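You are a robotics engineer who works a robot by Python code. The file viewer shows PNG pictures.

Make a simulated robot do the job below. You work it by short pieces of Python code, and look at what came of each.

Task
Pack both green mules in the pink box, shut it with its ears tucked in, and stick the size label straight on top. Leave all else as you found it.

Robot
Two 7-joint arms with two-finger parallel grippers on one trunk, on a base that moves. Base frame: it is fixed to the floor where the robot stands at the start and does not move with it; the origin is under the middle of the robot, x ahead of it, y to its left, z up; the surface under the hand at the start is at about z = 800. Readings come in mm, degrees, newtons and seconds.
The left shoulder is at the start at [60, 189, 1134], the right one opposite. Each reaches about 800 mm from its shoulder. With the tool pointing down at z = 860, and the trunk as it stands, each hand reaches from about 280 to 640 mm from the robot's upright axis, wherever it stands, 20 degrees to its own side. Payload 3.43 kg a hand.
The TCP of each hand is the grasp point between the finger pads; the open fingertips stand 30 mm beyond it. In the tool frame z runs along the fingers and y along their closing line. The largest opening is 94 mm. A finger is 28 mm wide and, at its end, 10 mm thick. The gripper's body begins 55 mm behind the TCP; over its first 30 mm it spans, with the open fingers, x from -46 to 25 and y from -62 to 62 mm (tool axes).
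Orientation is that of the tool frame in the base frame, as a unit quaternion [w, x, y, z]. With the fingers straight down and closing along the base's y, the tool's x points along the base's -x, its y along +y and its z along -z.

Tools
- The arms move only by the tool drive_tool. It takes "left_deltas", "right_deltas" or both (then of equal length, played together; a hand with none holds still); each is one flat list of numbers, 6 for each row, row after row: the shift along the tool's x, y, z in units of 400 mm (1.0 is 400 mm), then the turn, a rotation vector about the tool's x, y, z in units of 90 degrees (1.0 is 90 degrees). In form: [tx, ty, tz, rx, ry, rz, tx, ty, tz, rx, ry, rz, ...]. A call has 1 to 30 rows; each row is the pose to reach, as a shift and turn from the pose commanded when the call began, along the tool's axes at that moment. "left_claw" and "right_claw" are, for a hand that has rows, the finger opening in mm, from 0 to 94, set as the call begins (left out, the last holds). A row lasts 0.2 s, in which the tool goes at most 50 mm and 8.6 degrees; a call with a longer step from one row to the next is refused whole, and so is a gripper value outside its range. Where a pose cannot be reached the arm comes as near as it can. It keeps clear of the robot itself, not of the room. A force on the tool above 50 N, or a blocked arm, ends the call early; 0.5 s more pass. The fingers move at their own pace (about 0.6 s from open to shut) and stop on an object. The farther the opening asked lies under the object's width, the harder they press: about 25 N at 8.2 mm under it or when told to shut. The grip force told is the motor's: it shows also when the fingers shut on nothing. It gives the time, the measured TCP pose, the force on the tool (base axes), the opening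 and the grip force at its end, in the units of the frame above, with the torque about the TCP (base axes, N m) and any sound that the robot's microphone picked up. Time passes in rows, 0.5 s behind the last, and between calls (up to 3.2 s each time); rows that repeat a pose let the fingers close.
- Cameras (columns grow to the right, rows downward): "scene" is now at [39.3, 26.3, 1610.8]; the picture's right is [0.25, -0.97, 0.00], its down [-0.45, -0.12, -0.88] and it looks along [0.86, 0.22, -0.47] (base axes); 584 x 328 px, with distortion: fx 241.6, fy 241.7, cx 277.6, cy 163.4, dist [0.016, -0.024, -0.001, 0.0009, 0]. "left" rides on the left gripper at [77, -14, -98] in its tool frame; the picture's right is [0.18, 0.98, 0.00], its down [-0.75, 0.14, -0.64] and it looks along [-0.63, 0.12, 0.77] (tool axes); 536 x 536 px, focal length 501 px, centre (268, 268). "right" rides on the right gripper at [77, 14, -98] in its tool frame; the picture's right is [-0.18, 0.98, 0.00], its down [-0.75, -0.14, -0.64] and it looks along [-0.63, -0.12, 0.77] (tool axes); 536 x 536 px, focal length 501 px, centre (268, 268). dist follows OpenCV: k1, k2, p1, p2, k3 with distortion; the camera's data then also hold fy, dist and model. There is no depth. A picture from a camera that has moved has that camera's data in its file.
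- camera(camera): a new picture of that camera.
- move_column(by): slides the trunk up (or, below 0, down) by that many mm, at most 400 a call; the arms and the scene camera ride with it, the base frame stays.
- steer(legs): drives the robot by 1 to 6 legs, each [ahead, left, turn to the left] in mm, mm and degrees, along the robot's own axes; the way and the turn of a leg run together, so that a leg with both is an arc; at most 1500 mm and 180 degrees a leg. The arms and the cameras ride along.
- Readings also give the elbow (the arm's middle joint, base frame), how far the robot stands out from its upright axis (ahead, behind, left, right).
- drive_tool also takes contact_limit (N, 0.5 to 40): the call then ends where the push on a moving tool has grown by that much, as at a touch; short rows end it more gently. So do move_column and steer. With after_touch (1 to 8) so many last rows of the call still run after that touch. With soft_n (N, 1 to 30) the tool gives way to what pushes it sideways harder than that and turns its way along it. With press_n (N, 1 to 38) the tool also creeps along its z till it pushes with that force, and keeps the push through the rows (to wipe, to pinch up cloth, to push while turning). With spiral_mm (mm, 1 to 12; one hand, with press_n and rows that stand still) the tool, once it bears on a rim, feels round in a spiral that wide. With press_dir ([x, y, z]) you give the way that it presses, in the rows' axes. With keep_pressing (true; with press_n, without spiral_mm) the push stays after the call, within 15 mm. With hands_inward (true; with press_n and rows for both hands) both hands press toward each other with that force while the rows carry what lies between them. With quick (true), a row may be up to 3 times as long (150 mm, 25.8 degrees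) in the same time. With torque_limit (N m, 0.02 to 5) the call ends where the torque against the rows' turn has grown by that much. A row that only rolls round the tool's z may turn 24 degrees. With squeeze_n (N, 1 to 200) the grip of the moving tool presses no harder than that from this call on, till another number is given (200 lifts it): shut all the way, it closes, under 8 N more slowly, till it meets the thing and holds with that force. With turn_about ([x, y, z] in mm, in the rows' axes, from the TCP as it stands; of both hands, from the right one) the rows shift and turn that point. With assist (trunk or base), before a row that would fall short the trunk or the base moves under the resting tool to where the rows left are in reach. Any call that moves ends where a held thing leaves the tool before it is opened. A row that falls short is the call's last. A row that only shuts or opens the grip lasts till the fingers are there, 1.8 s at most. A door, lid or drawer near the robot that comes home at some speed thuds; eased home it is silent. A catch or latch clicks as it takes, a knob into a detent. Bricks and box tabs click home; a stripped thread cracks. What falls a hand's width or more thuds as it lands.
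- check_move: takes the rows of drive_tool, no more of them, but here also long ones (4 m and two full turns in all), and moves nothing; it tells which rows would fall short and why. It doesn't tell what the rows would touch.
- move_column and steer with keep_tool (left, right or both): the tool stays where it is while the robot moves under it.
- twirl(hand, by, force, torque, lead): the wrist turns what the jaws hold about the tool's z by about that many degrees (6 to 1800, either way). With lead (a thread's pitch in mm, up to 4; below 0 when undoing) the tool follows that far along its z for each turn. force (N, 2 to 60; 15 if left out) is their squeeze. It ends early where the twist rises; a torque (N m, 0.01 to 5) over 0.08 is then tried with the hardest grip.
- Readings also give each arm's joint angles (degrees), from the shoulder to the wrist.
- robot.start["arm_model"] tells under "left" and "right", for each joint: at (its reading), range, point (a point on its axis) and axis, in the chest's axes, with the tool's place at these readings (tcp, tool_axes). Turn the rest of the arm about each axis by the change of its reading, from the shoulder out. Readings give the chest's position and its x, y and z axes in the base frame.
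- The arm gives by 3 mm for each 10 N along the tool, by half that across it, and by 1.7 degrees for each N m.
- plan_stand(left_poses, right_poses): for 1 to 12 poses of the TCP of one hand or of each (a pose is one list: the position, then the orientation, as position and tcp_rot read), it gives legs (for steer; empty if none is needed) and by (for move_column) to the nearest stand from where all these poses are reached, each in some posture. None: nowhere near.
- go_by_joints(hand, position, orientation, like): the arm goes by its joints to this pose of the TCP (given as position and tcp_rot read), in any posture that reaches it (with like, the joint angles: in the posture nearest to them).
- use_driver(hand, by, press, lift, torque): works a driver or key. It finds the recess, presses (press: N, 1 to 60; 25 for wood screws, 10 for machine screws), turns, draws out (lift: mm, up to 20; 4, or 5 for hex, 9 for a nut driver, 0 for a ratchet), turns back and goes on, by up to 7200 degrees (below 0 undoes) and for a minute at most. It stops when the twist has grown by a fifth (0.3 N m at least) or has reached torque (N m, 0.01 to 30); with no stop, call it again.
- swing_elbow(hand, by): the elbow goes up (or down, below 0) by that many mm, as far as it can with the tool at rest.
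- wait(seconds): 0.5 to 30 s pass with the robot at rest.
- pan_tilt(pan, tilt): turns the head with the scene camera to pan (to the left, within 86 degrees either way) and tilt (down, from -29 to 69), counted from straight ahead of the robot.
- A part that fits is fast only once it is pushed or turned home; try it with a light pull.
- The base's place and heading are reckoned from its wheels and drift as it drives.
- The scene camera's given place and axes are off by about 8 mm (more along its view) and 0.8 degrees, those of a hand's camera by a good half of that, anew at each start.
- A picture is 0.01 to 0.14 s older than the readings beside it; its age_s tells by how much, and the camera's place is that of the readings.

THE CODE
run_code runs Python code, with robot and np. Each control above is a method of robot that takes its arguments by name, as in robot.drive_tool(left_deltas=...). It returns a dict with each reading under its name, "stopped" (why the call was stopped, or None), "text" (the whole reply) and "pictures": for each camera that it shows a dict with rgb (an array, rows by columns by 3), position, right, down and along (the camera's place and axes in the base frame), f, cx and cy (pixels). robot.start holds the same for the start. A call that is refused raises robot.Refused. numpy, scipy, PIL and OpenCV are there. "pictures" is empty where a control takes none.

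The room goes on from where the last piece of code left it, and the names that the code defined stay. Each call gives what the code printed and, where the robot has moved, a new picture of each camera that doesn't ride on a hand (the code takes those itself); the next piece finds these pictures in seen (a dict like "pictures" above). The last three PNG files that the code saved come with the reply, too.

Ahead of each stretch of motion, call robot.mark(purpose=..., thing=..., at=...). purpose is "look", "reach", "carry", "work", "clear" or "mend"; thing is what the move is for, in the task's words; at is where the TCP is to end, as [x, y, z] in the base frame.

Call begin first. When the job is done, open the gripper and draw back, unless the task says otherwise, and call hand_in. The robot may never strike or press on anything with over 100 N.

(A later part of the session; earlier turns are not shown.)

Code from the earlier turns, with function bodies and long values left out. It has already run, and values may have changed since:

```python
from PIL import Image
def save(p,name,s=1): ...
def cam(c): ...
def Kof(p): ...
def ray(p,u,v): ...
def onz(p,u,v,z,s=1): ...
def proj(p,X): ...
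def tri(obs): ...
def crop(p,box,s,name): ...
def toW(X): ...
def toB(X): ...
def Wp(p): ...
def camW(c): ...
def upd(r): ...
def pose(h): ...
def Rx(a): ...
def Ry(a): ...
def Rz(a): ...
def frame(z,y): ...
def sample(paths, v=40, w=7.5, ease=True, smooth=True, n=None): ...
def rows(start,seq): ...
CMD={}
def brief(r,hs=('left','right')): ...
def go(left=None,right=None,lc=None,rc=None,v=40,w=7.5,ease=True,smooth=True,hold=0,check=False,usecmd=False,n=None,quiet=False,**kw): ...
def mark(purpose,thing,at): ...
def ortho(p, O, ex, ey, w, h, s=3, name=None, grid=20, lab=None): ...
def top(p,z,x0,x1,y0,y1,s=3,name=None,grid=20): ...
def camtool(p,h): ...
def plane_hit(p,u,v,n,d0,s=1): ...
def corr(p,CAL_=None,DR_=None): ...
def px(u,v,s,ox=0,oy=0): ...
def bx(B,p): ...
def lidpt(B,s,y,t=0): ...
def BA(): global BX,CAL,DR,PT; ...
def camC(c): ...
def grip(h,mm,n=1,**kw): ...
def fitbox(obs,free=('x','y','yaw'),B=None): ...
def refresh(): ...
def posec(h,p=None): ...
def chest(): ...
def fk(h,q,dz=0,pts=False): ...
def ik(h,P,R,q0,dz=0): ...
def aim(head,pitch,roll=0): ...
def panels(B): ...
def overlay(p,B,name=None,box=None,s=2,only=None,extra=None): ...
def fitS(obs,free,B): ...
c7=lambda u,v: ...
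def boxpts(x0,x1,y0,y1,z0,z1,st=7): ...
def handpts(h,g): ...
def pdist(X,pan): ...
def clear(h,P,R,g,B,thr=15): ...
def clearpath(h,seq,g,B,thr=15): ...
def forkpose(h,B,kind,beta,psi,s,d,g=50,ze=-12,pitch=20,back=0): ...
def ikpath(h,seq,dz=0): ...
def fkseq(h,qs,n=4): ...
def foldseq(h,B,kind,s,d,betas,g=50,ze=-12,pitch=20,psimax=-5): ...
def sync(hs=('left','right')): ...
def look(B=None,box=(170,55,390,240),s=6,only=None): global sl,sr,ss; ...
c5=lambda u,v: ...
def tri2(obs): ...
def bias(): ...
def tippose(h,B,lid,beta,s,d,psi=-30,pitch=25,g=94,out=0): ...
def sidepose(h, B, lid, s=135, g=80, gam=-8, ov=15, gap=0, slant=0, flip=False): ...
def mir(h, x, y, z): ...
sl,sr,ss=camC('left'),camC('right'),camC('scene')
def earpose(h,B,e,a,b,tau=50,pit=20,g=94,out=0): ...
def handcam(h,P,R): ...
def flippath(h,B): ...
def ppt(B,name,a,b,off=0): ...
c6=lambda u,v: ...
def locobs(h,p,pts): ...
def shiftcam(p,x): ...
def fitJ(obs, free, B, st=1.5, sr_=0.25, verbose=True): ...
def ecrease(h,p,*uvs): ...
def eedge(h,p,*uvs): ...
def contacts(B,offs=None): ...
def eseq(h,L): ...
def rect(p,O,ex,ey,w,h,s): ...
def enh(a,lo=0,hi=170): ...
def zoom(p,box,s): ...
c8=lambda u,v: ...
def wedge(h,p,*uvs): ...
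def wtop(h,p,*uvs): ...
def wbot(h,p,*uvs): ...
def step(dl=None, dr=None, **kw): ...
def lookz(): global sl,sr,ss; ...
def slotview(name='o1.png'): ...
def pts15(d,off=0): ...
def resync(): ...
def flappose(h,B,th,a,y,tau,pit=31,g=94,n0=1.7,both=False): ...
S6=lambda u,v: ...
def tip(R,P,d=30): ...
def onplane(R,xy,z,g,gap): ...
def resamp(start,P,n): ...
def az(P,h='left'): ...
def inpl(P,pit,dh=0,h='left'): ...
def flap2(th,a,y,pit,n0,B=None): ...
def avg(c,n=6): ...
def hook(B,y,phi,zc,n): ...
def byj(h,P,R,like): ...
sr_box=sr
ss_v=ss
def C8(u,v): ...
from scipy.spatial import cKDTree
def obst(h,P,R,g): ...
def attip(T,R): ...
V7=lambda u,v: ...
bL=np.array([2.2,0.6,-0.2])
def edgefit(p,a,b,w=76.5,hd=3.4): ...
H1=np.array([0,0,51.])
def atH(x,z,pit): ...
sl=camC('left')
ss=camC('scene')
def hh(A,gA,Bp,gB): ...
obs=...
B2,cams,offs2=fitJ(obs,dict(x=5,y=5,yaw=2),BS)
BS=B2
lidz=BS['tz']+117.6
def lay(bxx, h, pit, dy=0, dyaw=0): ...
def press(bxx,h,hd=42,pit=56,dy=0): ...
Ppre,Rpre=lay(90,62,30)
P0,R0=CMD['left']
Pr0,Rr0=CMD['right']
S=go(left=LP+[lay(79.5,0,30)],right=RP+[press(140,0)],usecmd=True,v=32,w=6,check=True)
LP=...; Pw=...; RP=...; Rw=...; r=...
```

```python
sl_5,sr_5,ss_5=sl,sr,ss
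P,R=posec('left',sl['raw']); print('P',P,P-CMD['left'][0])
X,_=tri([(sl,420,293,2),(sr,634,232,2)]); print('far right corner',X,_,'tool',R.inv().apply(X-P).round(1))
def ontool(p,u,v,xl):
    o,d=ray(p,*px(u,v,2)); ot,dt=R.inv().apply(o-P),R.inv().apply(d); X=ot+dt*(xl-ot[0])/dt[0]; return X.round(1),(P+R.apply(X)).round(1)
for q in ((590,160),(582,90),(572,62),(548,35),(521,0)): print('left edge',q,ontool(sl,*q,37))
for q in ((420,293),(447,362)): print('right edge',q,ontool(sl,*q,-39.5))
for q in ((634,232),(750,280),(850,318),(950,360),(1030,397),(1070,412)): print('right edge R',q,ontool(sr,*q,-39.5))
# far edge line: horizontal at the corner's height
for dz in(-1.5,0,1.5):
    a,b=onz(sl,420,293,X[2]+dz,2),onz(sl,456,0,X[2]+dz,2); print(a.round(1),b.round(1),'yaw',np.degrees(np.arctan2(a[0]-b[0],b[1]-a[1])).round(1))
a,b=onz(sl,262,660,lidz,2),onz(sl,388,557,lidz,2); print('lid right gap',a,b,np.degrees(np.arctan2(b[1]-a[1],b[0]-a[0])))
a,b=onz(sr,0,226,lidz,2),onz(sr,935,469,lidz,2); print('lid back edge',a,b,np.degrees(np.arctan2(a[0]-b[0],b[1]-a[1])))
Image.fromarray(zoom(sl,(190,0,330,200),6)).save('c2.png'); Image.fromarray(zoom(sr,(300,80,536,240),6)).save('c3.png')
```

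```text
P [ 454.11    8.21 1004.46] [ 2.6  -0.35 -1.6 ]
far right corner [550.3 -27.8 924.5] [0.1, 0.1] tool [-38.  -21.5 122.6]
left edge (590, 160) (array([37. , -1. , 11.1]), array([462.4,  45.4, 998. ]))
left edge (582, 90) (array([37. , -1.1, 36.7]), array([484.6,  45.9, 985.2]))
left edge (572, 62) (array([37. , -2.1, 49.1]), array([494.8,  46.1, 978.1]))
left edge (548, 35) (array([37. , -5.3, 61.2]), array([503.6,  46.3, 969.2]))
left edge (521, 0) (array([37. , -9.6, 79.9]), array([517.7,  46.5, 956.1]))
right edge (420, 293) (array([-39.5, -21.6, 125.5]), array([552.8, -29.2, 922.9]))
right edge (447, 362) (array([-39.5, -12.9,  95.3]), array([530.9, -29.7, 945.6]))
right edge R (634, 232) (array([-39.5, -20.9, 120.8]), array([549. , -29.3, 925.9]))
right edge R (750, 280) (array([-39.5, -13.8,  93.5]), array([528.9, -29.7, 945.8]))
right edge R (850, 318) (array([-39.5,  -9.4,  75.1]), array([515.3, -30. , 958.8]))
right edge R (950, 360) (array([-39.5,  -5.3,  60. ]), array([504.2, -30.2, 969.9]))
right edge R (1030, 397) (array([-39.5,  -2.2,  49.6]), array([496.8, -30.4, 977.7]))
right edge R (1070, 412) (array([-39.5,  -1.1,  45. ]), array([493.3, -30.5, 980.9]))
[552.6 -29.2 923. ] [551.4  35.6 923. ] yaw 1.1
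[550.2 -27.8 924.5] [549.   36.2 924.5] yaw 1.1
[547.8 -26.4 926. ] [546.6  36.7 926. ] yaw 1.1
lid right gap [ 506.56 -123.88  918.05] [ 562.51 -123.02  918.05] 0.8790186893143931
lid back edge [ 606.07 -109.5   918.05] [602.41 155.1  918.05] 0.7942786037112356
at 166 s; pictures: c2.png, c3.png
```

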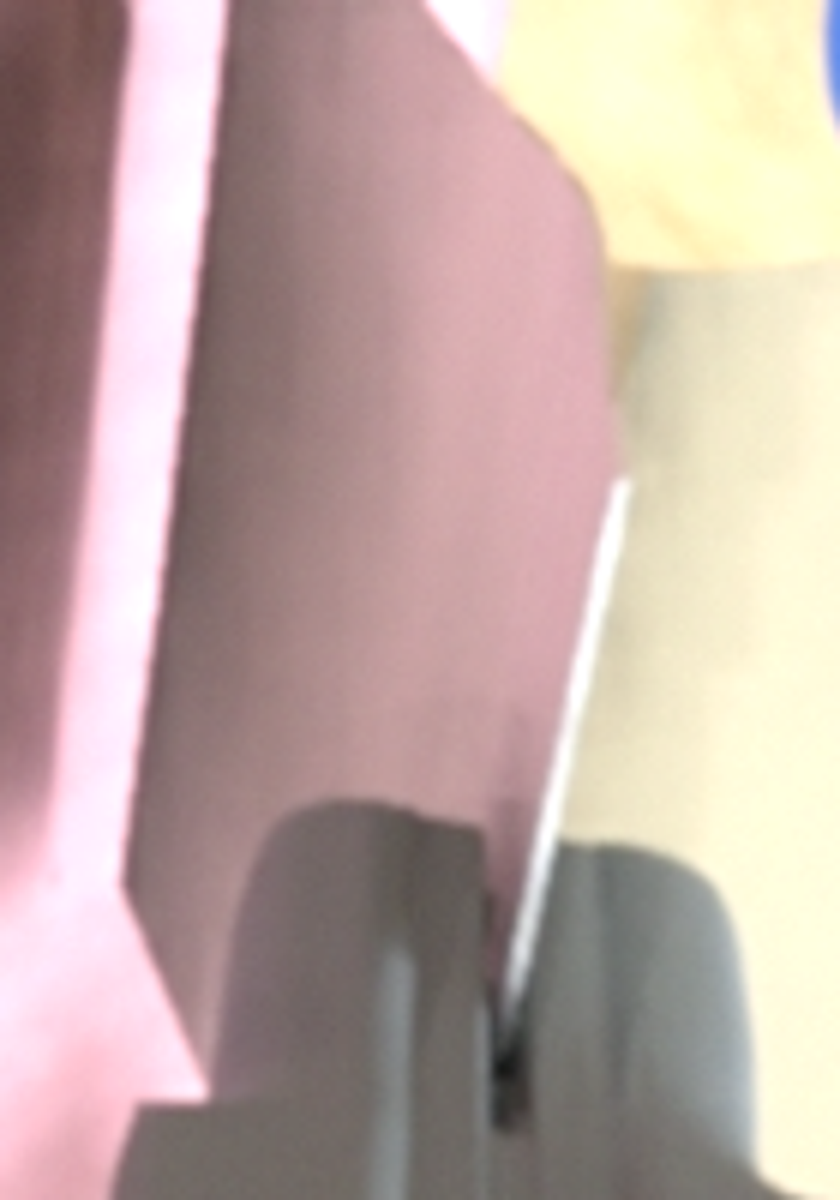

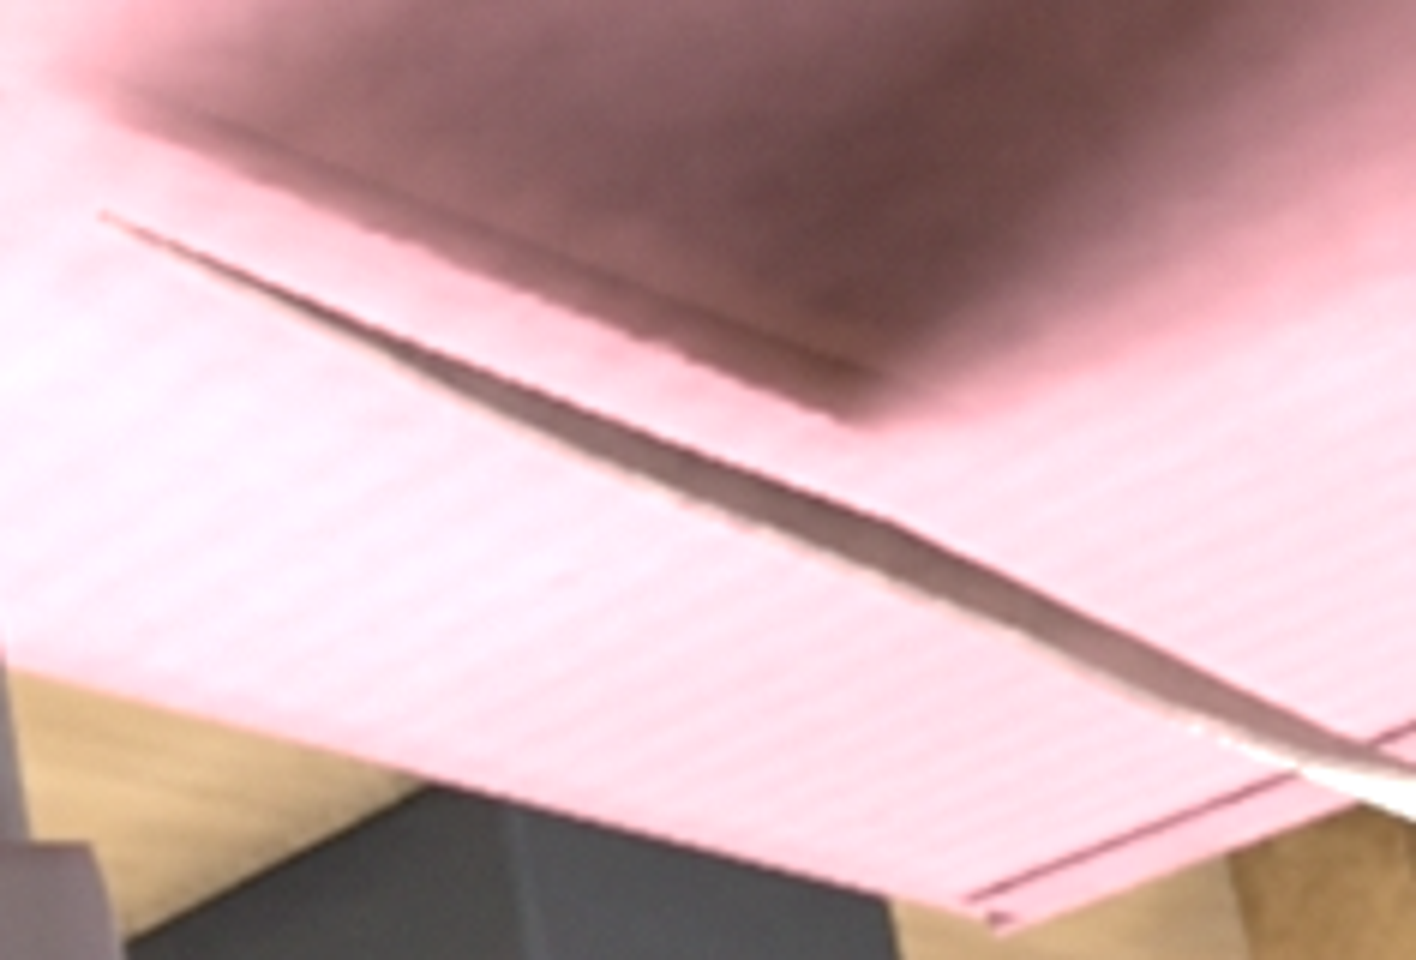

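```python
Pc,Rc=CMD['left']; ux=Rz(1.0).apply([1,0,0]); H0=np.array([497.0,978.0])
LP=[]
for x,z in ((504,976.5),(508,971.5),(499.5,961.5),(492.8,950),(488.2,937.5),(486,926),(485.5,920.5)):
    LP.append((Pc+ux*(x-H0[0])+[0,-1.2,z-H0[1]],Rc))
S=go(left=LP,usecmd=True,v=6,check=True)
mark('carry','size label',LP[-1][0])
r=go(left=LP,usecmd=True,v=5,contact_limit=6)
look(box=(215,120,335,235),s=10)
```

```text
14 rows; every row is in reach
t 169.8 stopped: None
left p [440.6   5.7 948.3] z [ 0.87  0.02 -0.5 ] y [0.5  0.01 0.87] F [ 1.6 -0.   0.1] T [-0.03 -0.   -0.02] open 0.2 grip 24.6 q [-43.0, 23.8, 41.9, 110.6, 45.9, -57.5, -93.1]
  >> left joints allow a turn about the tool's z of: [80.0, -280.0]
at 170 s; pictures: scene, left.png, right.png, c1.png
```

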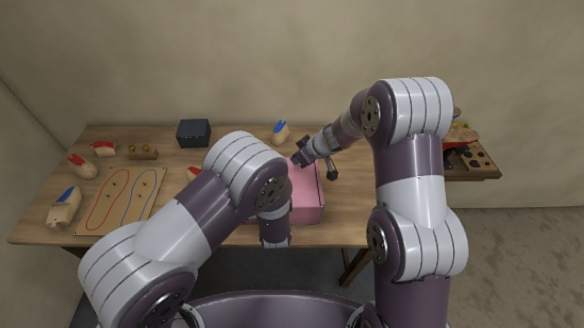

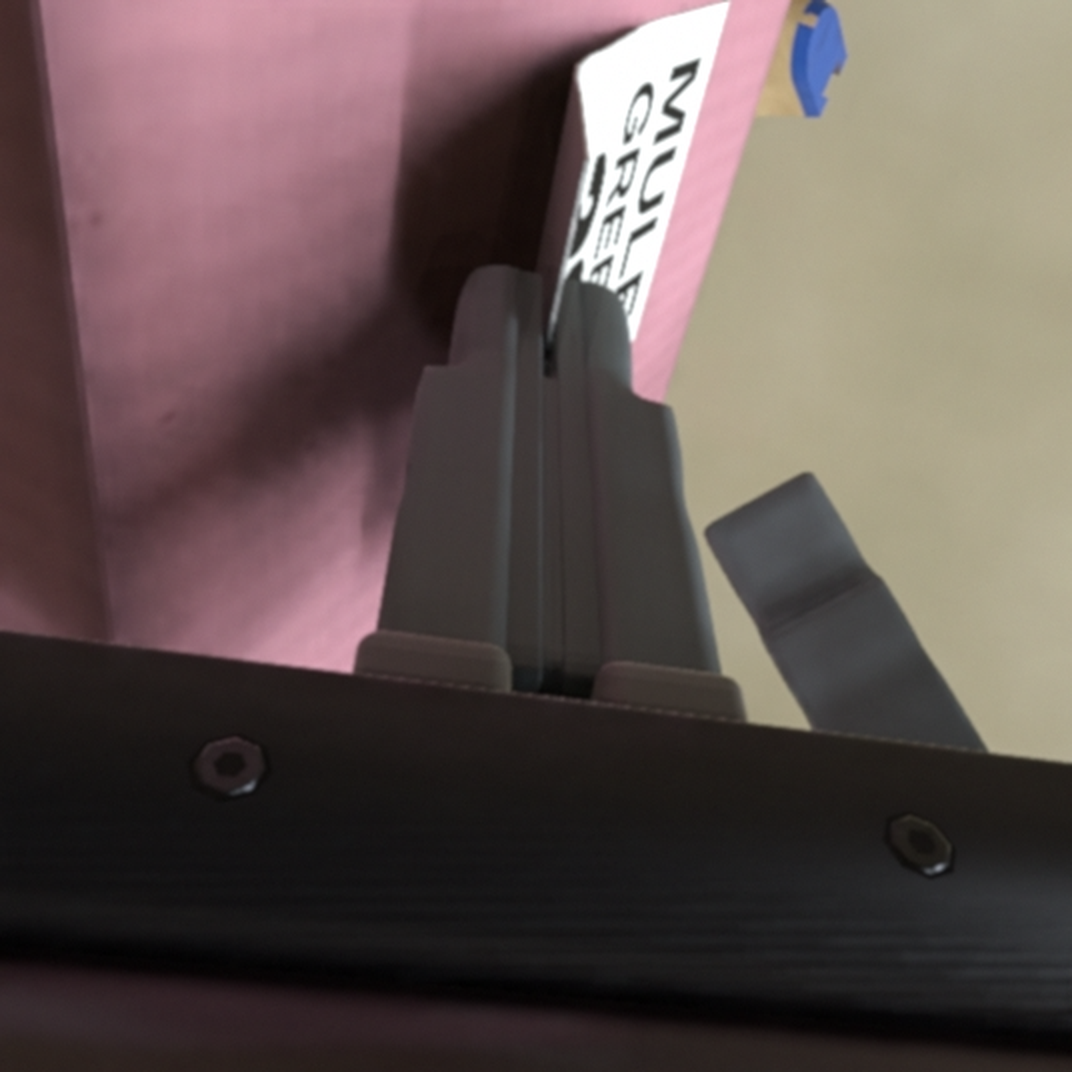

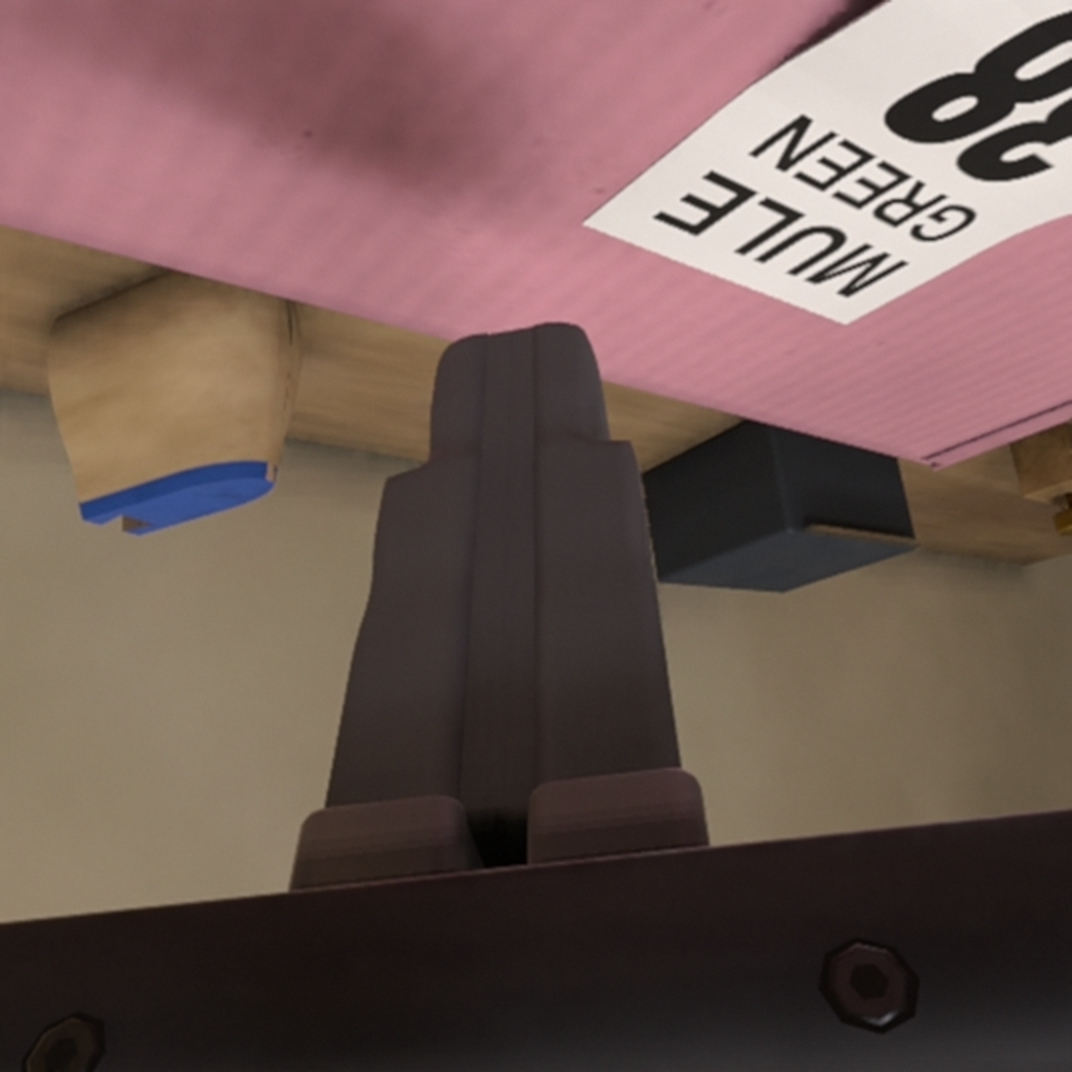

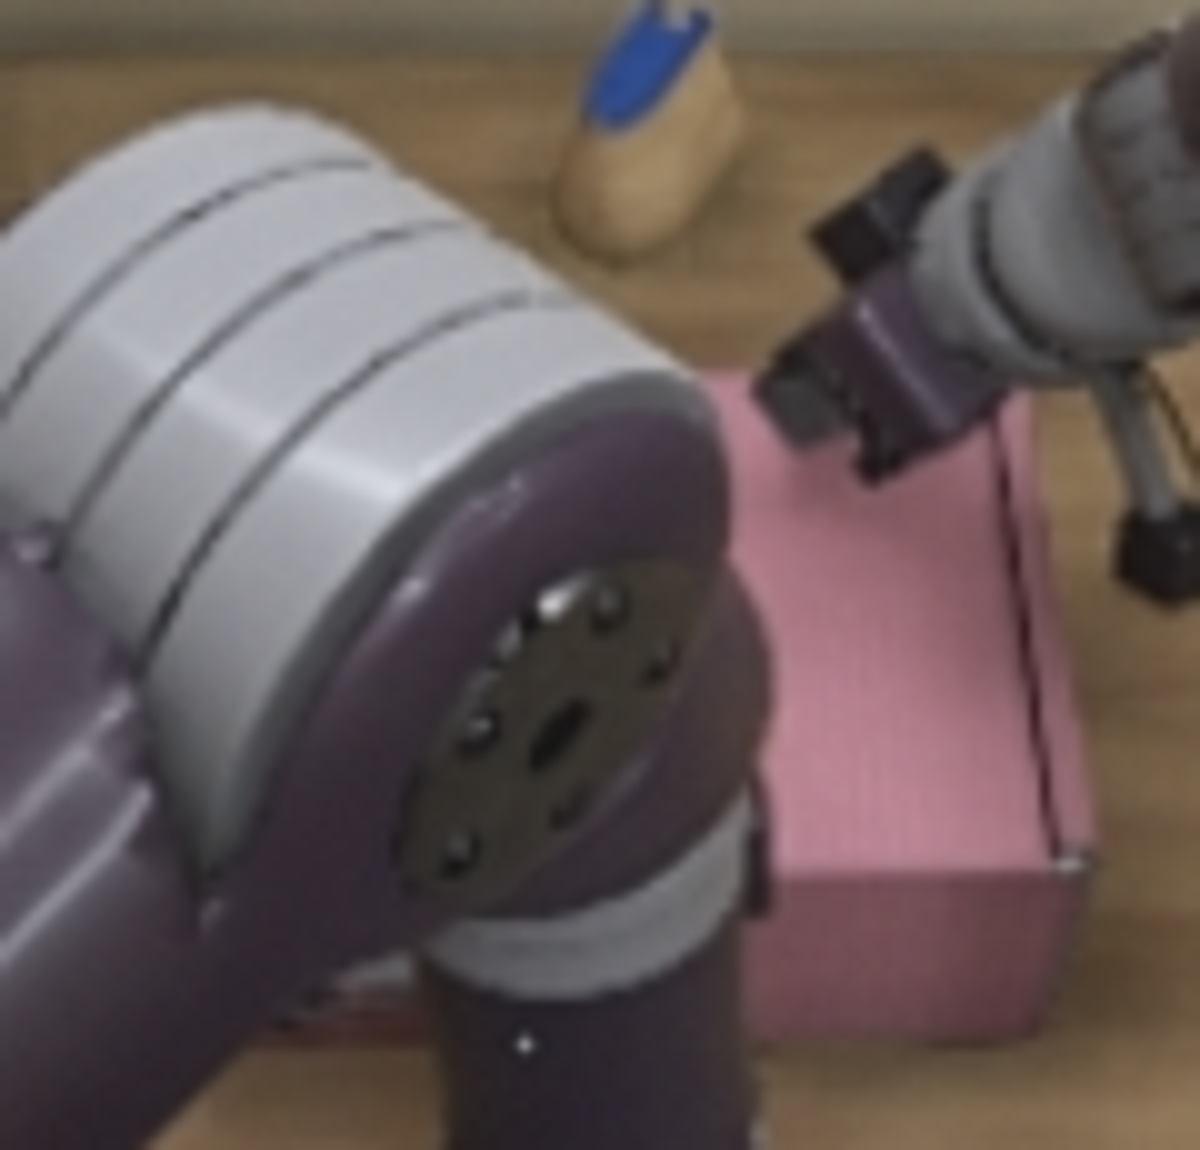

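```python
sl_6,sr_6=sl,sr
print('far left corner',tri([(sl,729,2,2),(sr,846,324,2)]))
a,b=onz(sr,583,223,lidz+.5,2),onz(sr,846,324,lidz+.5,2); print(a,b,np.linalg.norm(a-b),np.degrees(np.arctan2(a[0]-b[0],b[1]-a[1])))
c=onz(sr,760,80,lidz+.5,2); print('right edge yaw',np.degrees(np.arctan2(a[1]-c[1],a[0]-c[0])),c)
P,R=posec('left',sl['raw']); print(P)
for q in ((590,160),(577,66),(640,26),(729,2)): print('left edge',q,ontool(sl,*q,37))
Pr,Rr=posec('right',sr['raw']); bR=Pr-CMD['right'][0]; print('right bias',bR,pose('right')[0]-CMD['right'][0])
for x in (138,130): print(x,hh((P,R),14,press(x,0,47),0))
top(sr,lidz+.5,480,620,-70,90,6,'o1.png',10)
```

```text
far left corner (array([559. ,  45.2, 918. ]), [0.1, 0.1])
[559.11 -30.3  918.55] [558.27  44.04 918.55] 74.34677442164565 0.6470887291370129
right edge yaw 0.38886389120735426 [520.54 -30.56 918.55]
[441.54   6.47 950.33]
left edge (590, 160) (array([37. , -1. , 11.1]), array([449.8,  43.6, 943.8]))
left edge (577, 66) (array([37. , -1.4, 47.6]), array([481.3,  44.3, 925.3]))
left edge (640, 26) (array([37. ,  9.9, 79. ]), array([514.2,  45. , 919.4]))
left edge (729, 2) (array([ 37. ,  30.2, 114.3]), array([554.9,  45.9, 919.4]))
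right bias [-0.    0.49 -3.71] [ 0.42 -2.12 -4.35]
138 (19, 'f+', 'body')
130 (15, 'f+', 'body')
at 170 s; pictures: o1.png
```

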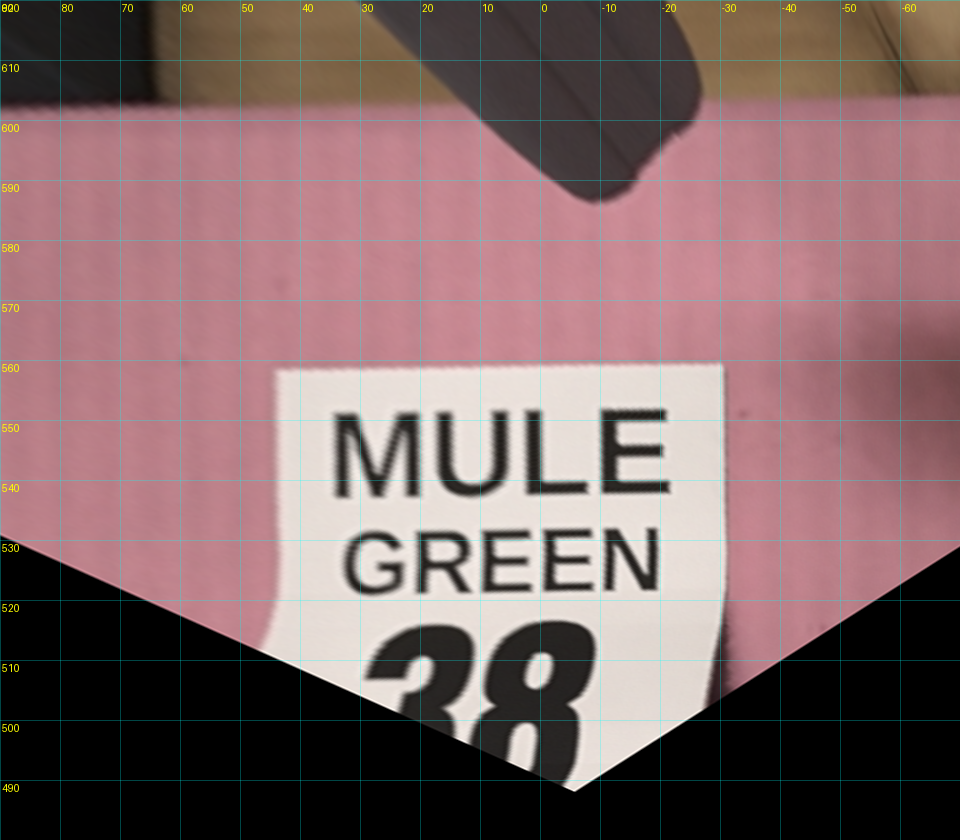

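```python
bR=np.array([0.2,-0.5,-3.8])
def pr(bxx,h,dy=-1.5,hd=47,pit=56):
    P,R=press(bxx,h,hd,pit,dy); return P-bR,R
RP=[pr(137,26,-30),pr(137,8),pr(137,1)]
S=go(right=RP,usecmd=True,v=14,check=True); print(min(hh((P,R),0,b,0) for b in S['right']))
mark('work','size label',RP[-1][0])
r=go(right=RP[:2]+[pr(137,3)],usecmd=True,v=14,quiet=True)
r=go(right=[pr(137,-7)],usecmd=True,v=3,contact_limit=18); brief(r)
look(box=(215,120,335,235),s=10)
```

```text
8 rows; every row is in reach
(27, 'body', 'body')
t 173.1 stopped: None
right p [540.    4.9 951.6] z [ 0.39  0.41 -0.83] y [-0.73  0.68 -0.  ] F [-1.2 -1.8 16.5] T [-0.   -0.01  0.02] open 0.0 grip 19.7 q [-15.2, 43.8, 3.7, 102.1, -91.5, -17.1, 64.1]
  >> right joints allow a turn about the tool's z of: [110.0, -290.0]
t 173.1 stopped: None
left p [440.6   5.7 948.3] z [ 0.87  0.02 -0.5 ] y [0.5  0.01 0.87] F [ 2.3 -0.5 -0.5] T [ 0.05 -0.03 -0.03] open 0.2 grip 25.2 q [-42.8, 24.0, 41.8, 110.3, 45.8, -57.4, -93.3]
right p [540.    4.9 951.6] z [ 0.39  0.41 -0.83] y [-0.73  0.68 -0.  ] F [-1.2 -1.8 16.5] T [-0.   -0.01  0.02] open 0.0 grip 19.7 q [-15.2, 43.8, 3.7, 102.1, -91.5, -17.1, 64.1]
  >> right joints allow a turn about the tool's z of: [110.0, -290.0]
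at 173 s; pictures: scene, left.png, right.png, c1.png
```

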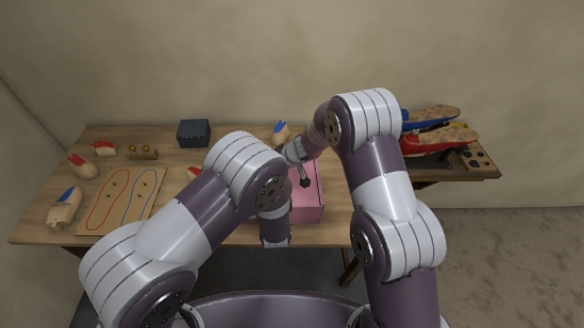

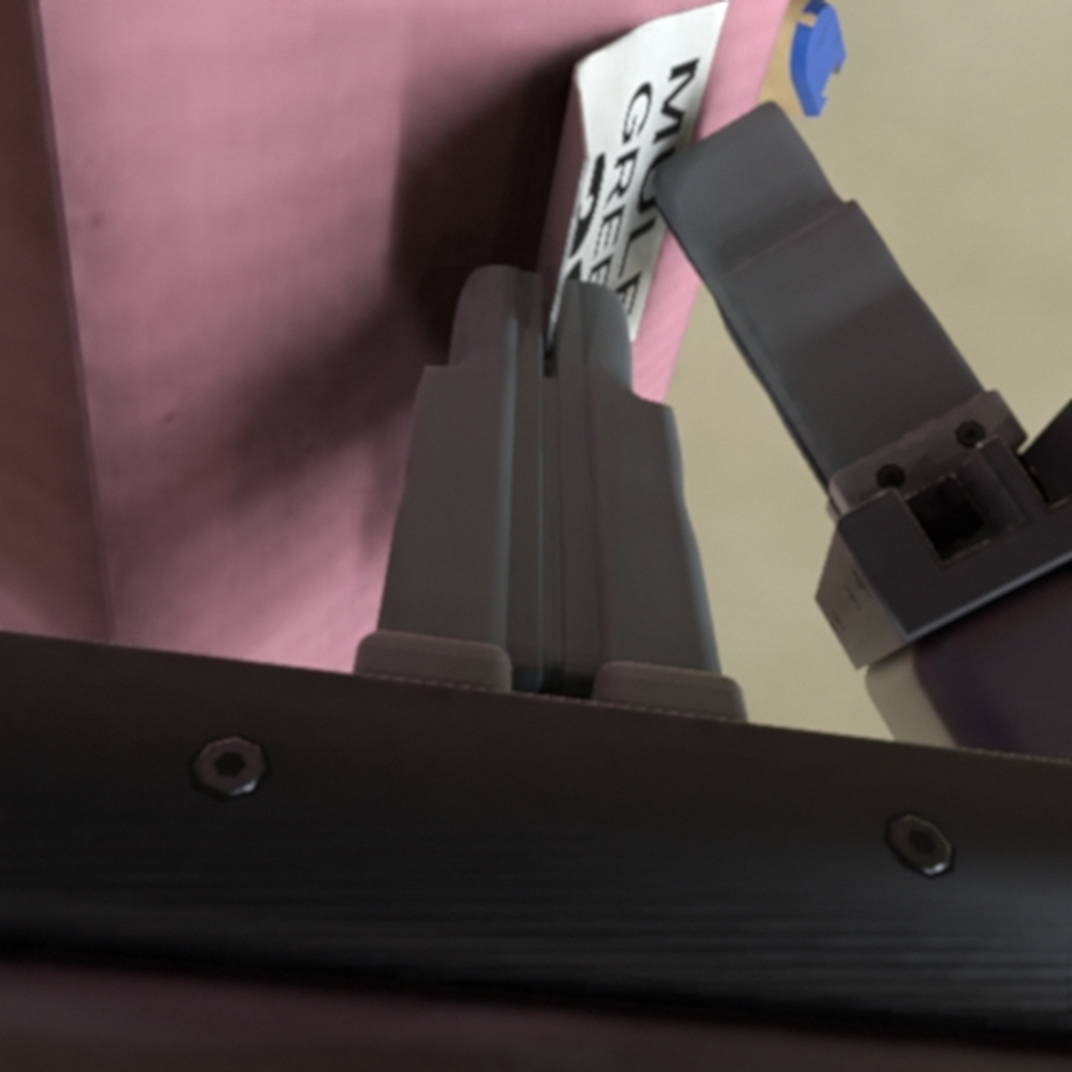

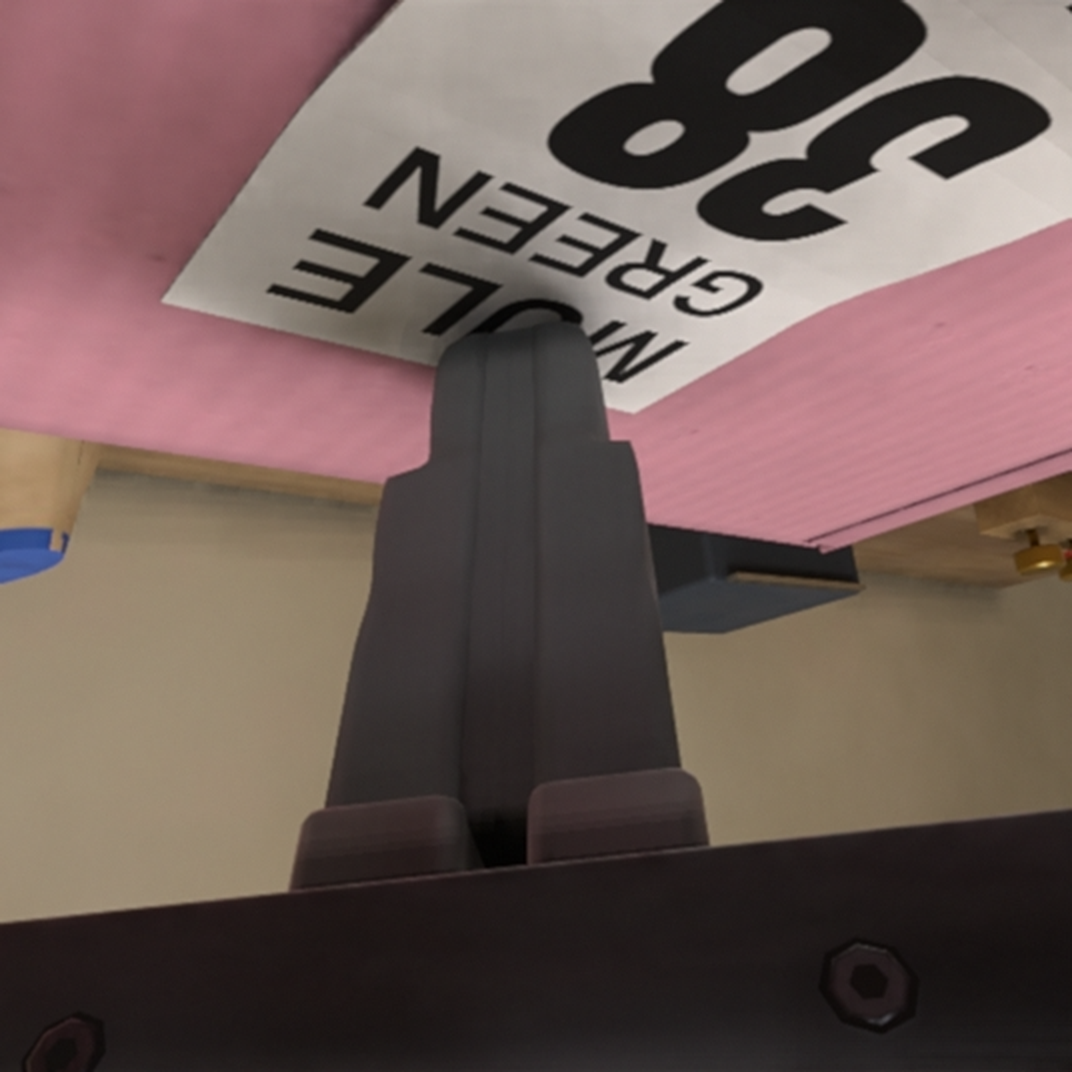

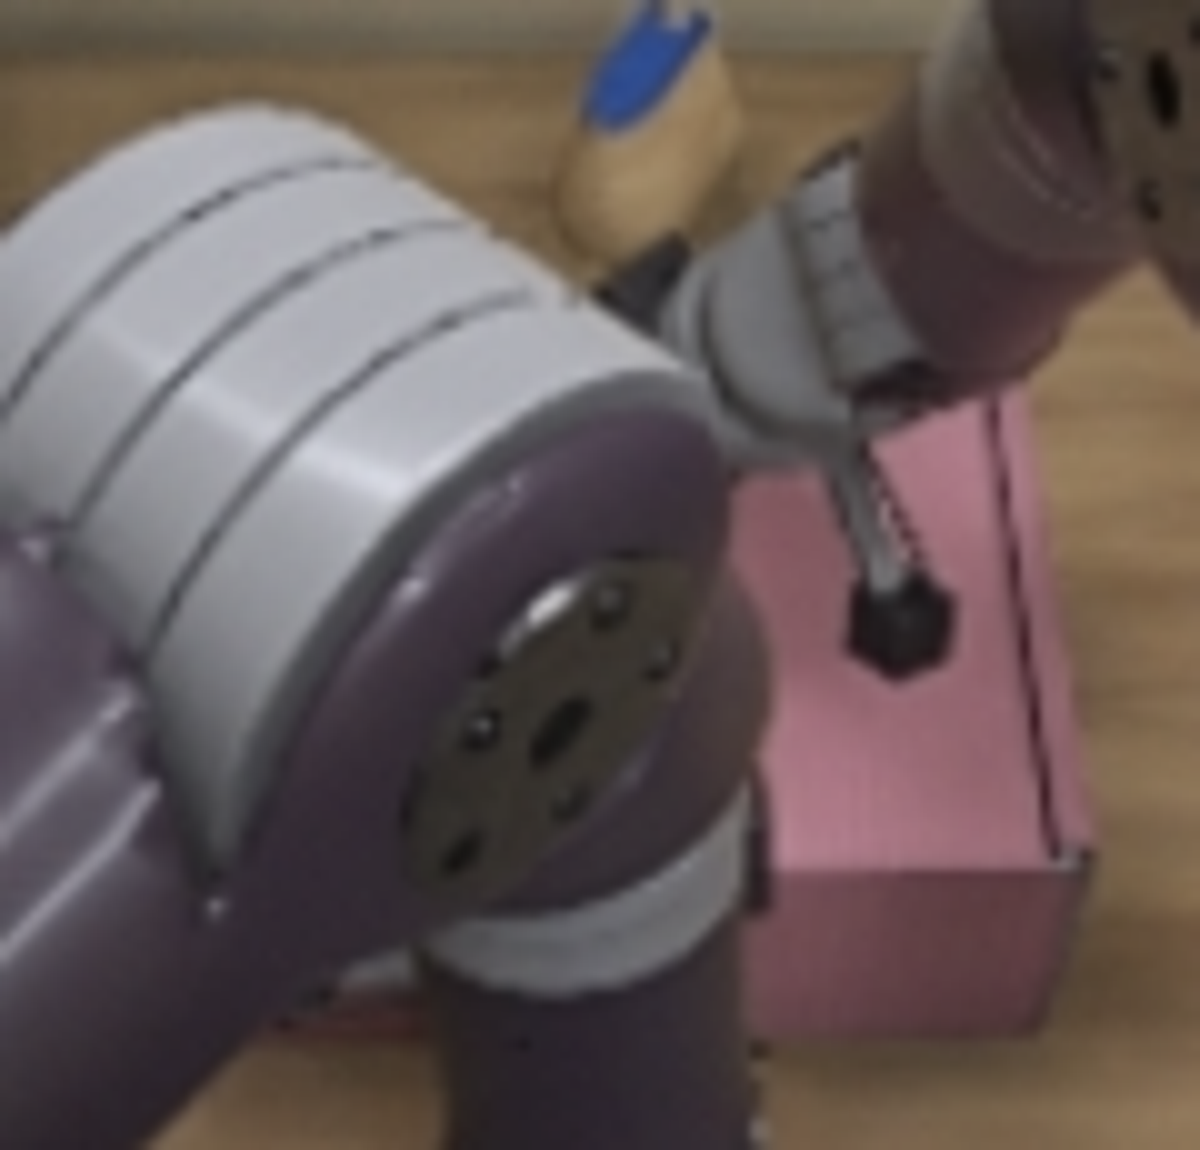

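```python
Pc,Rc=CMD['left']
Pe=np.array([375,200,1000.]); Re=aim(-5,38,90)
mark('clear','size label',Pe)
r=grip('left',10,1)
r=go(left=[(Pc-ux*32+[0,0,0.5],Rc)],usecmd=True,v=6,contact_limit=8)
look(box=(215,120,335,235),s=10)
```

```text
t 174.4 stopped: None
left p [440.6   6.5 948. ] z [ 0.87  0.02 -0.5 ] y [0.5  0.01 0.87] F [ 0.2 -0.3 -0.1] T [-0.02  0.03  0.  ] open 10.2 grip 0.1 q [-42.7, 24.1, 41.9, 110.2, 45.6, -57.5, -93.3]
  >> left joints allow a turn about the tool's z of: [80.0, -280.0]
t 176.2 stopped: None
left p [408.4   6.8 948.8] z [ 0.87  0.02 -0.5 ] y [0.5  0.01 0.87] F [-0.3 -1.   0.5] T [ 0.   -0.03  0.  ] open 10.2 grip 0.1 q [-47.5, 22.0, 43.8, 114.1, 48.8, -60.1, -90.2]
  >> left joints allow a turn about the tool's z of: [80.0, -280.0]
at 176 s; pictures: scene, left.png, right.png, c1.png
```

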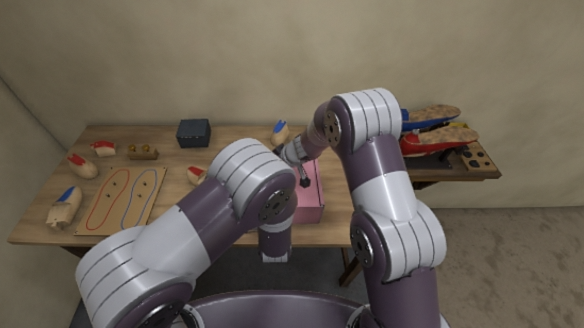

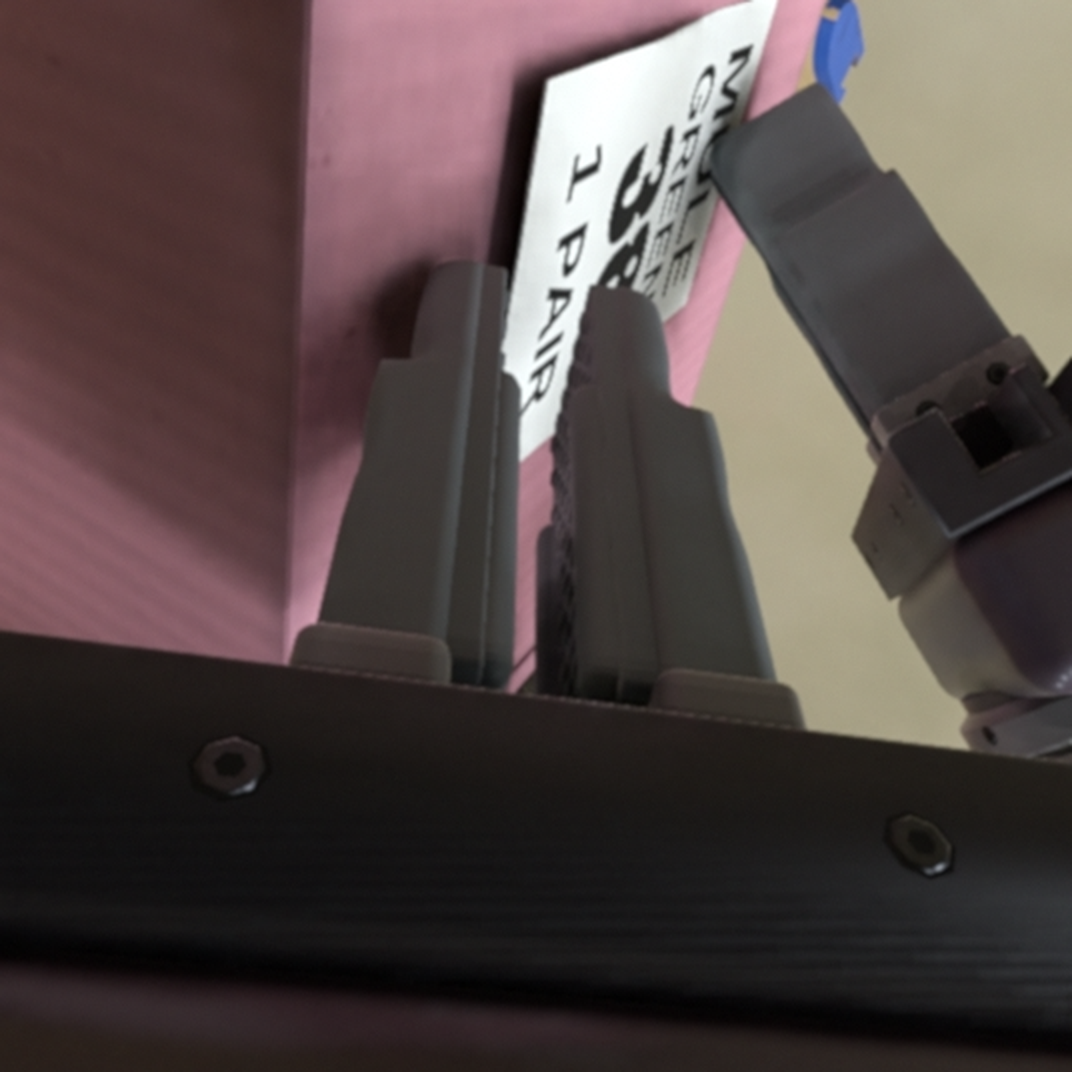

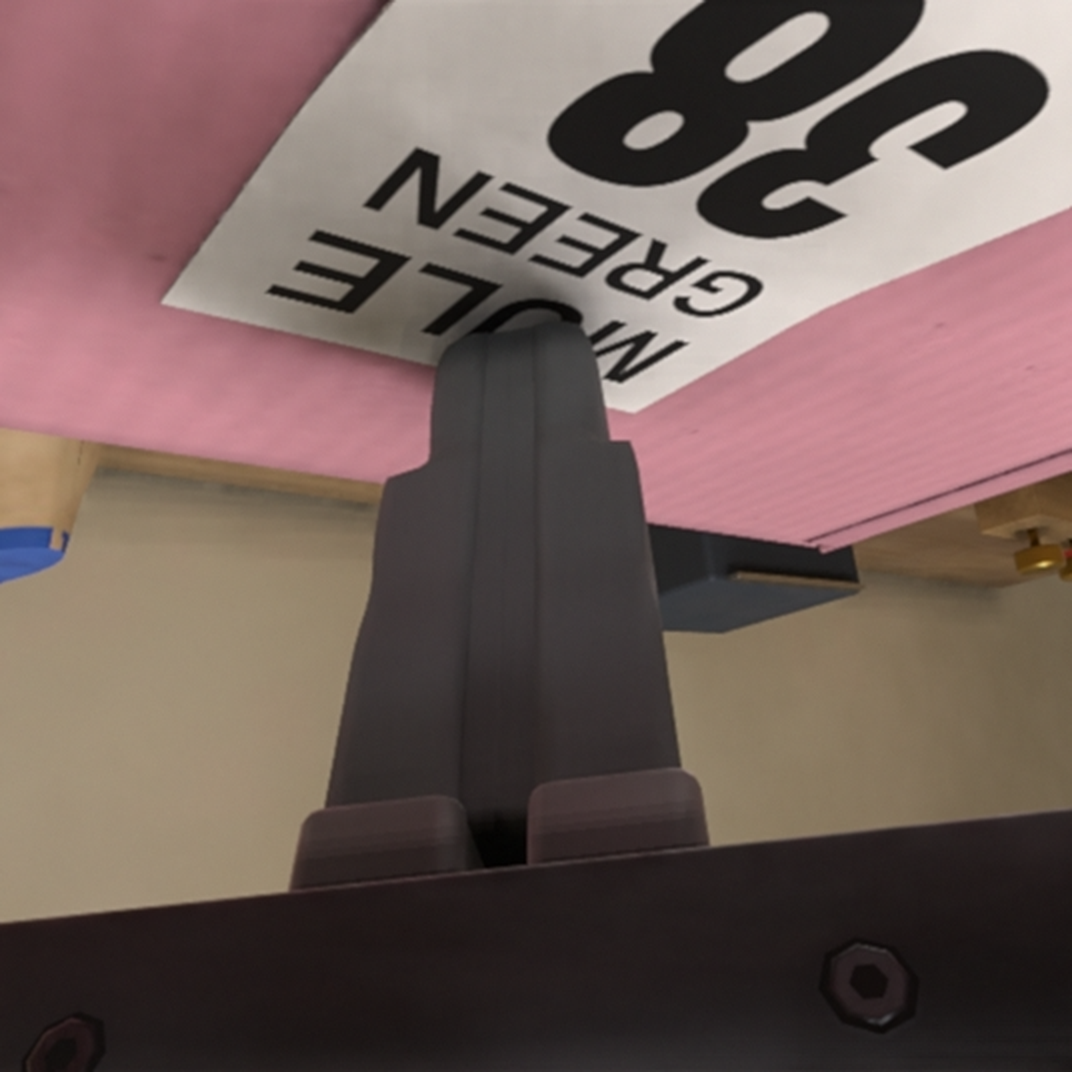

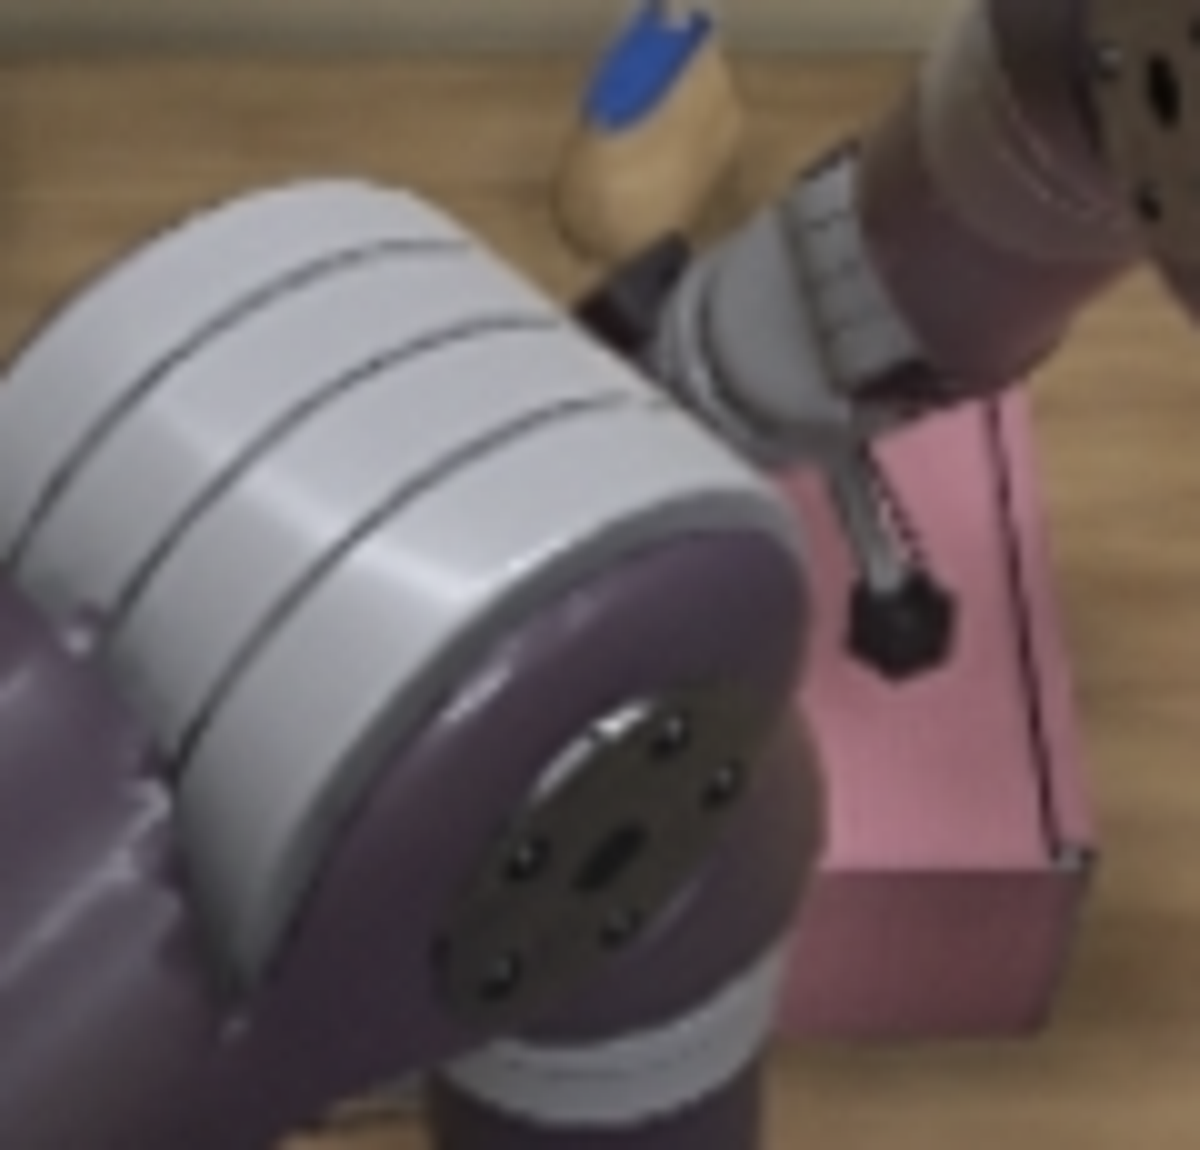

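```python
Pc,Rc=CMD['left']
Pe=np.array([385,185,995.]); Re=aim(-5,32,90)
LP=[(Pc+[-12,12,22],Rc),(np.array([385,100,992.]),aim(-2,31,90)),(Pe,Re)]
RS=[pr(120,-5.5),pr(48,-5.5)]
S=go(left=LP,usecmd=True,v=30,check=True); print(clearpath('left',S['left'],10,BS,20))
S=go(right=RS,usecmd=True,v=7,check=True); print(min(hh((Pe,Re),10,b,0) for b in S['right']),[q for q,e in ikpath('right',S['right'])][::4])
mark('clear','size label',Pe)
r=go(left=LP,usecmd=True,v=30)
mark('work','size label',RS[-1][0])
r=go(right=RS,usecmd=True,v=6,contact_limit=9)
look(box=(215,120,335,235),s=10)
```

```text
9 rows; every row is in reach
{'f-/lid': (14.7, 0)}
15 rows; every row is in reach
(130, 'body', 'body') [array([-15.,  44.,   5., 102., -90., -17.,  63.]), array([-16.,  37.,  11., 105., -79., -17.,  52.]), array([-17.,  31.,  19., 107., -68., -17.,  42.]), array([-18.,  25.,  26., 109., -59., -18.,  34.])]
t 178.6 stopped: None
left p [384.6 186.2 994.6] z [ 0.85 -0.07 -0.53] y [ 0.53 -0.05  0.85] F [ 0.2  0.4 -0.5] T [ 0.01 -0.01  0.  ] open 10.2 grip 0.0 q [3.6, -0.1, 49.0, 136.2, -8.0, -63.3, -91.0]
  >> left joints allow a turn about the tool's z of: [80.0, -260.0]
t 179.9 stopped: stopped in row 4 (right hand): the force on the tool changed by as much as was asked; the commanded pose now lies on the row's line, as far along as the tool got
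right p [537.    7.4 950.1] z [ 0.39  0.41 -0.83] y [-0.73  0.68 -0.01] F [-0.4  0.  -0.2] T [ 0.01  0.02 -0.01] open 0.0 grip 19.2 q [-15.4, 42.4, 4.6, 103.0, -89.4, -16.8, 62.1]
  >> right joints allow a turn about the tool's z of: [110.0, -290.0]
  >> stopped in row 4 (right hand): the force on the tool changed by as much as was asked; the commanded pose now lies on the row's line, as far along as the tool got
at 180 s; pictures: scene, left.png, right.png, c1.png
```

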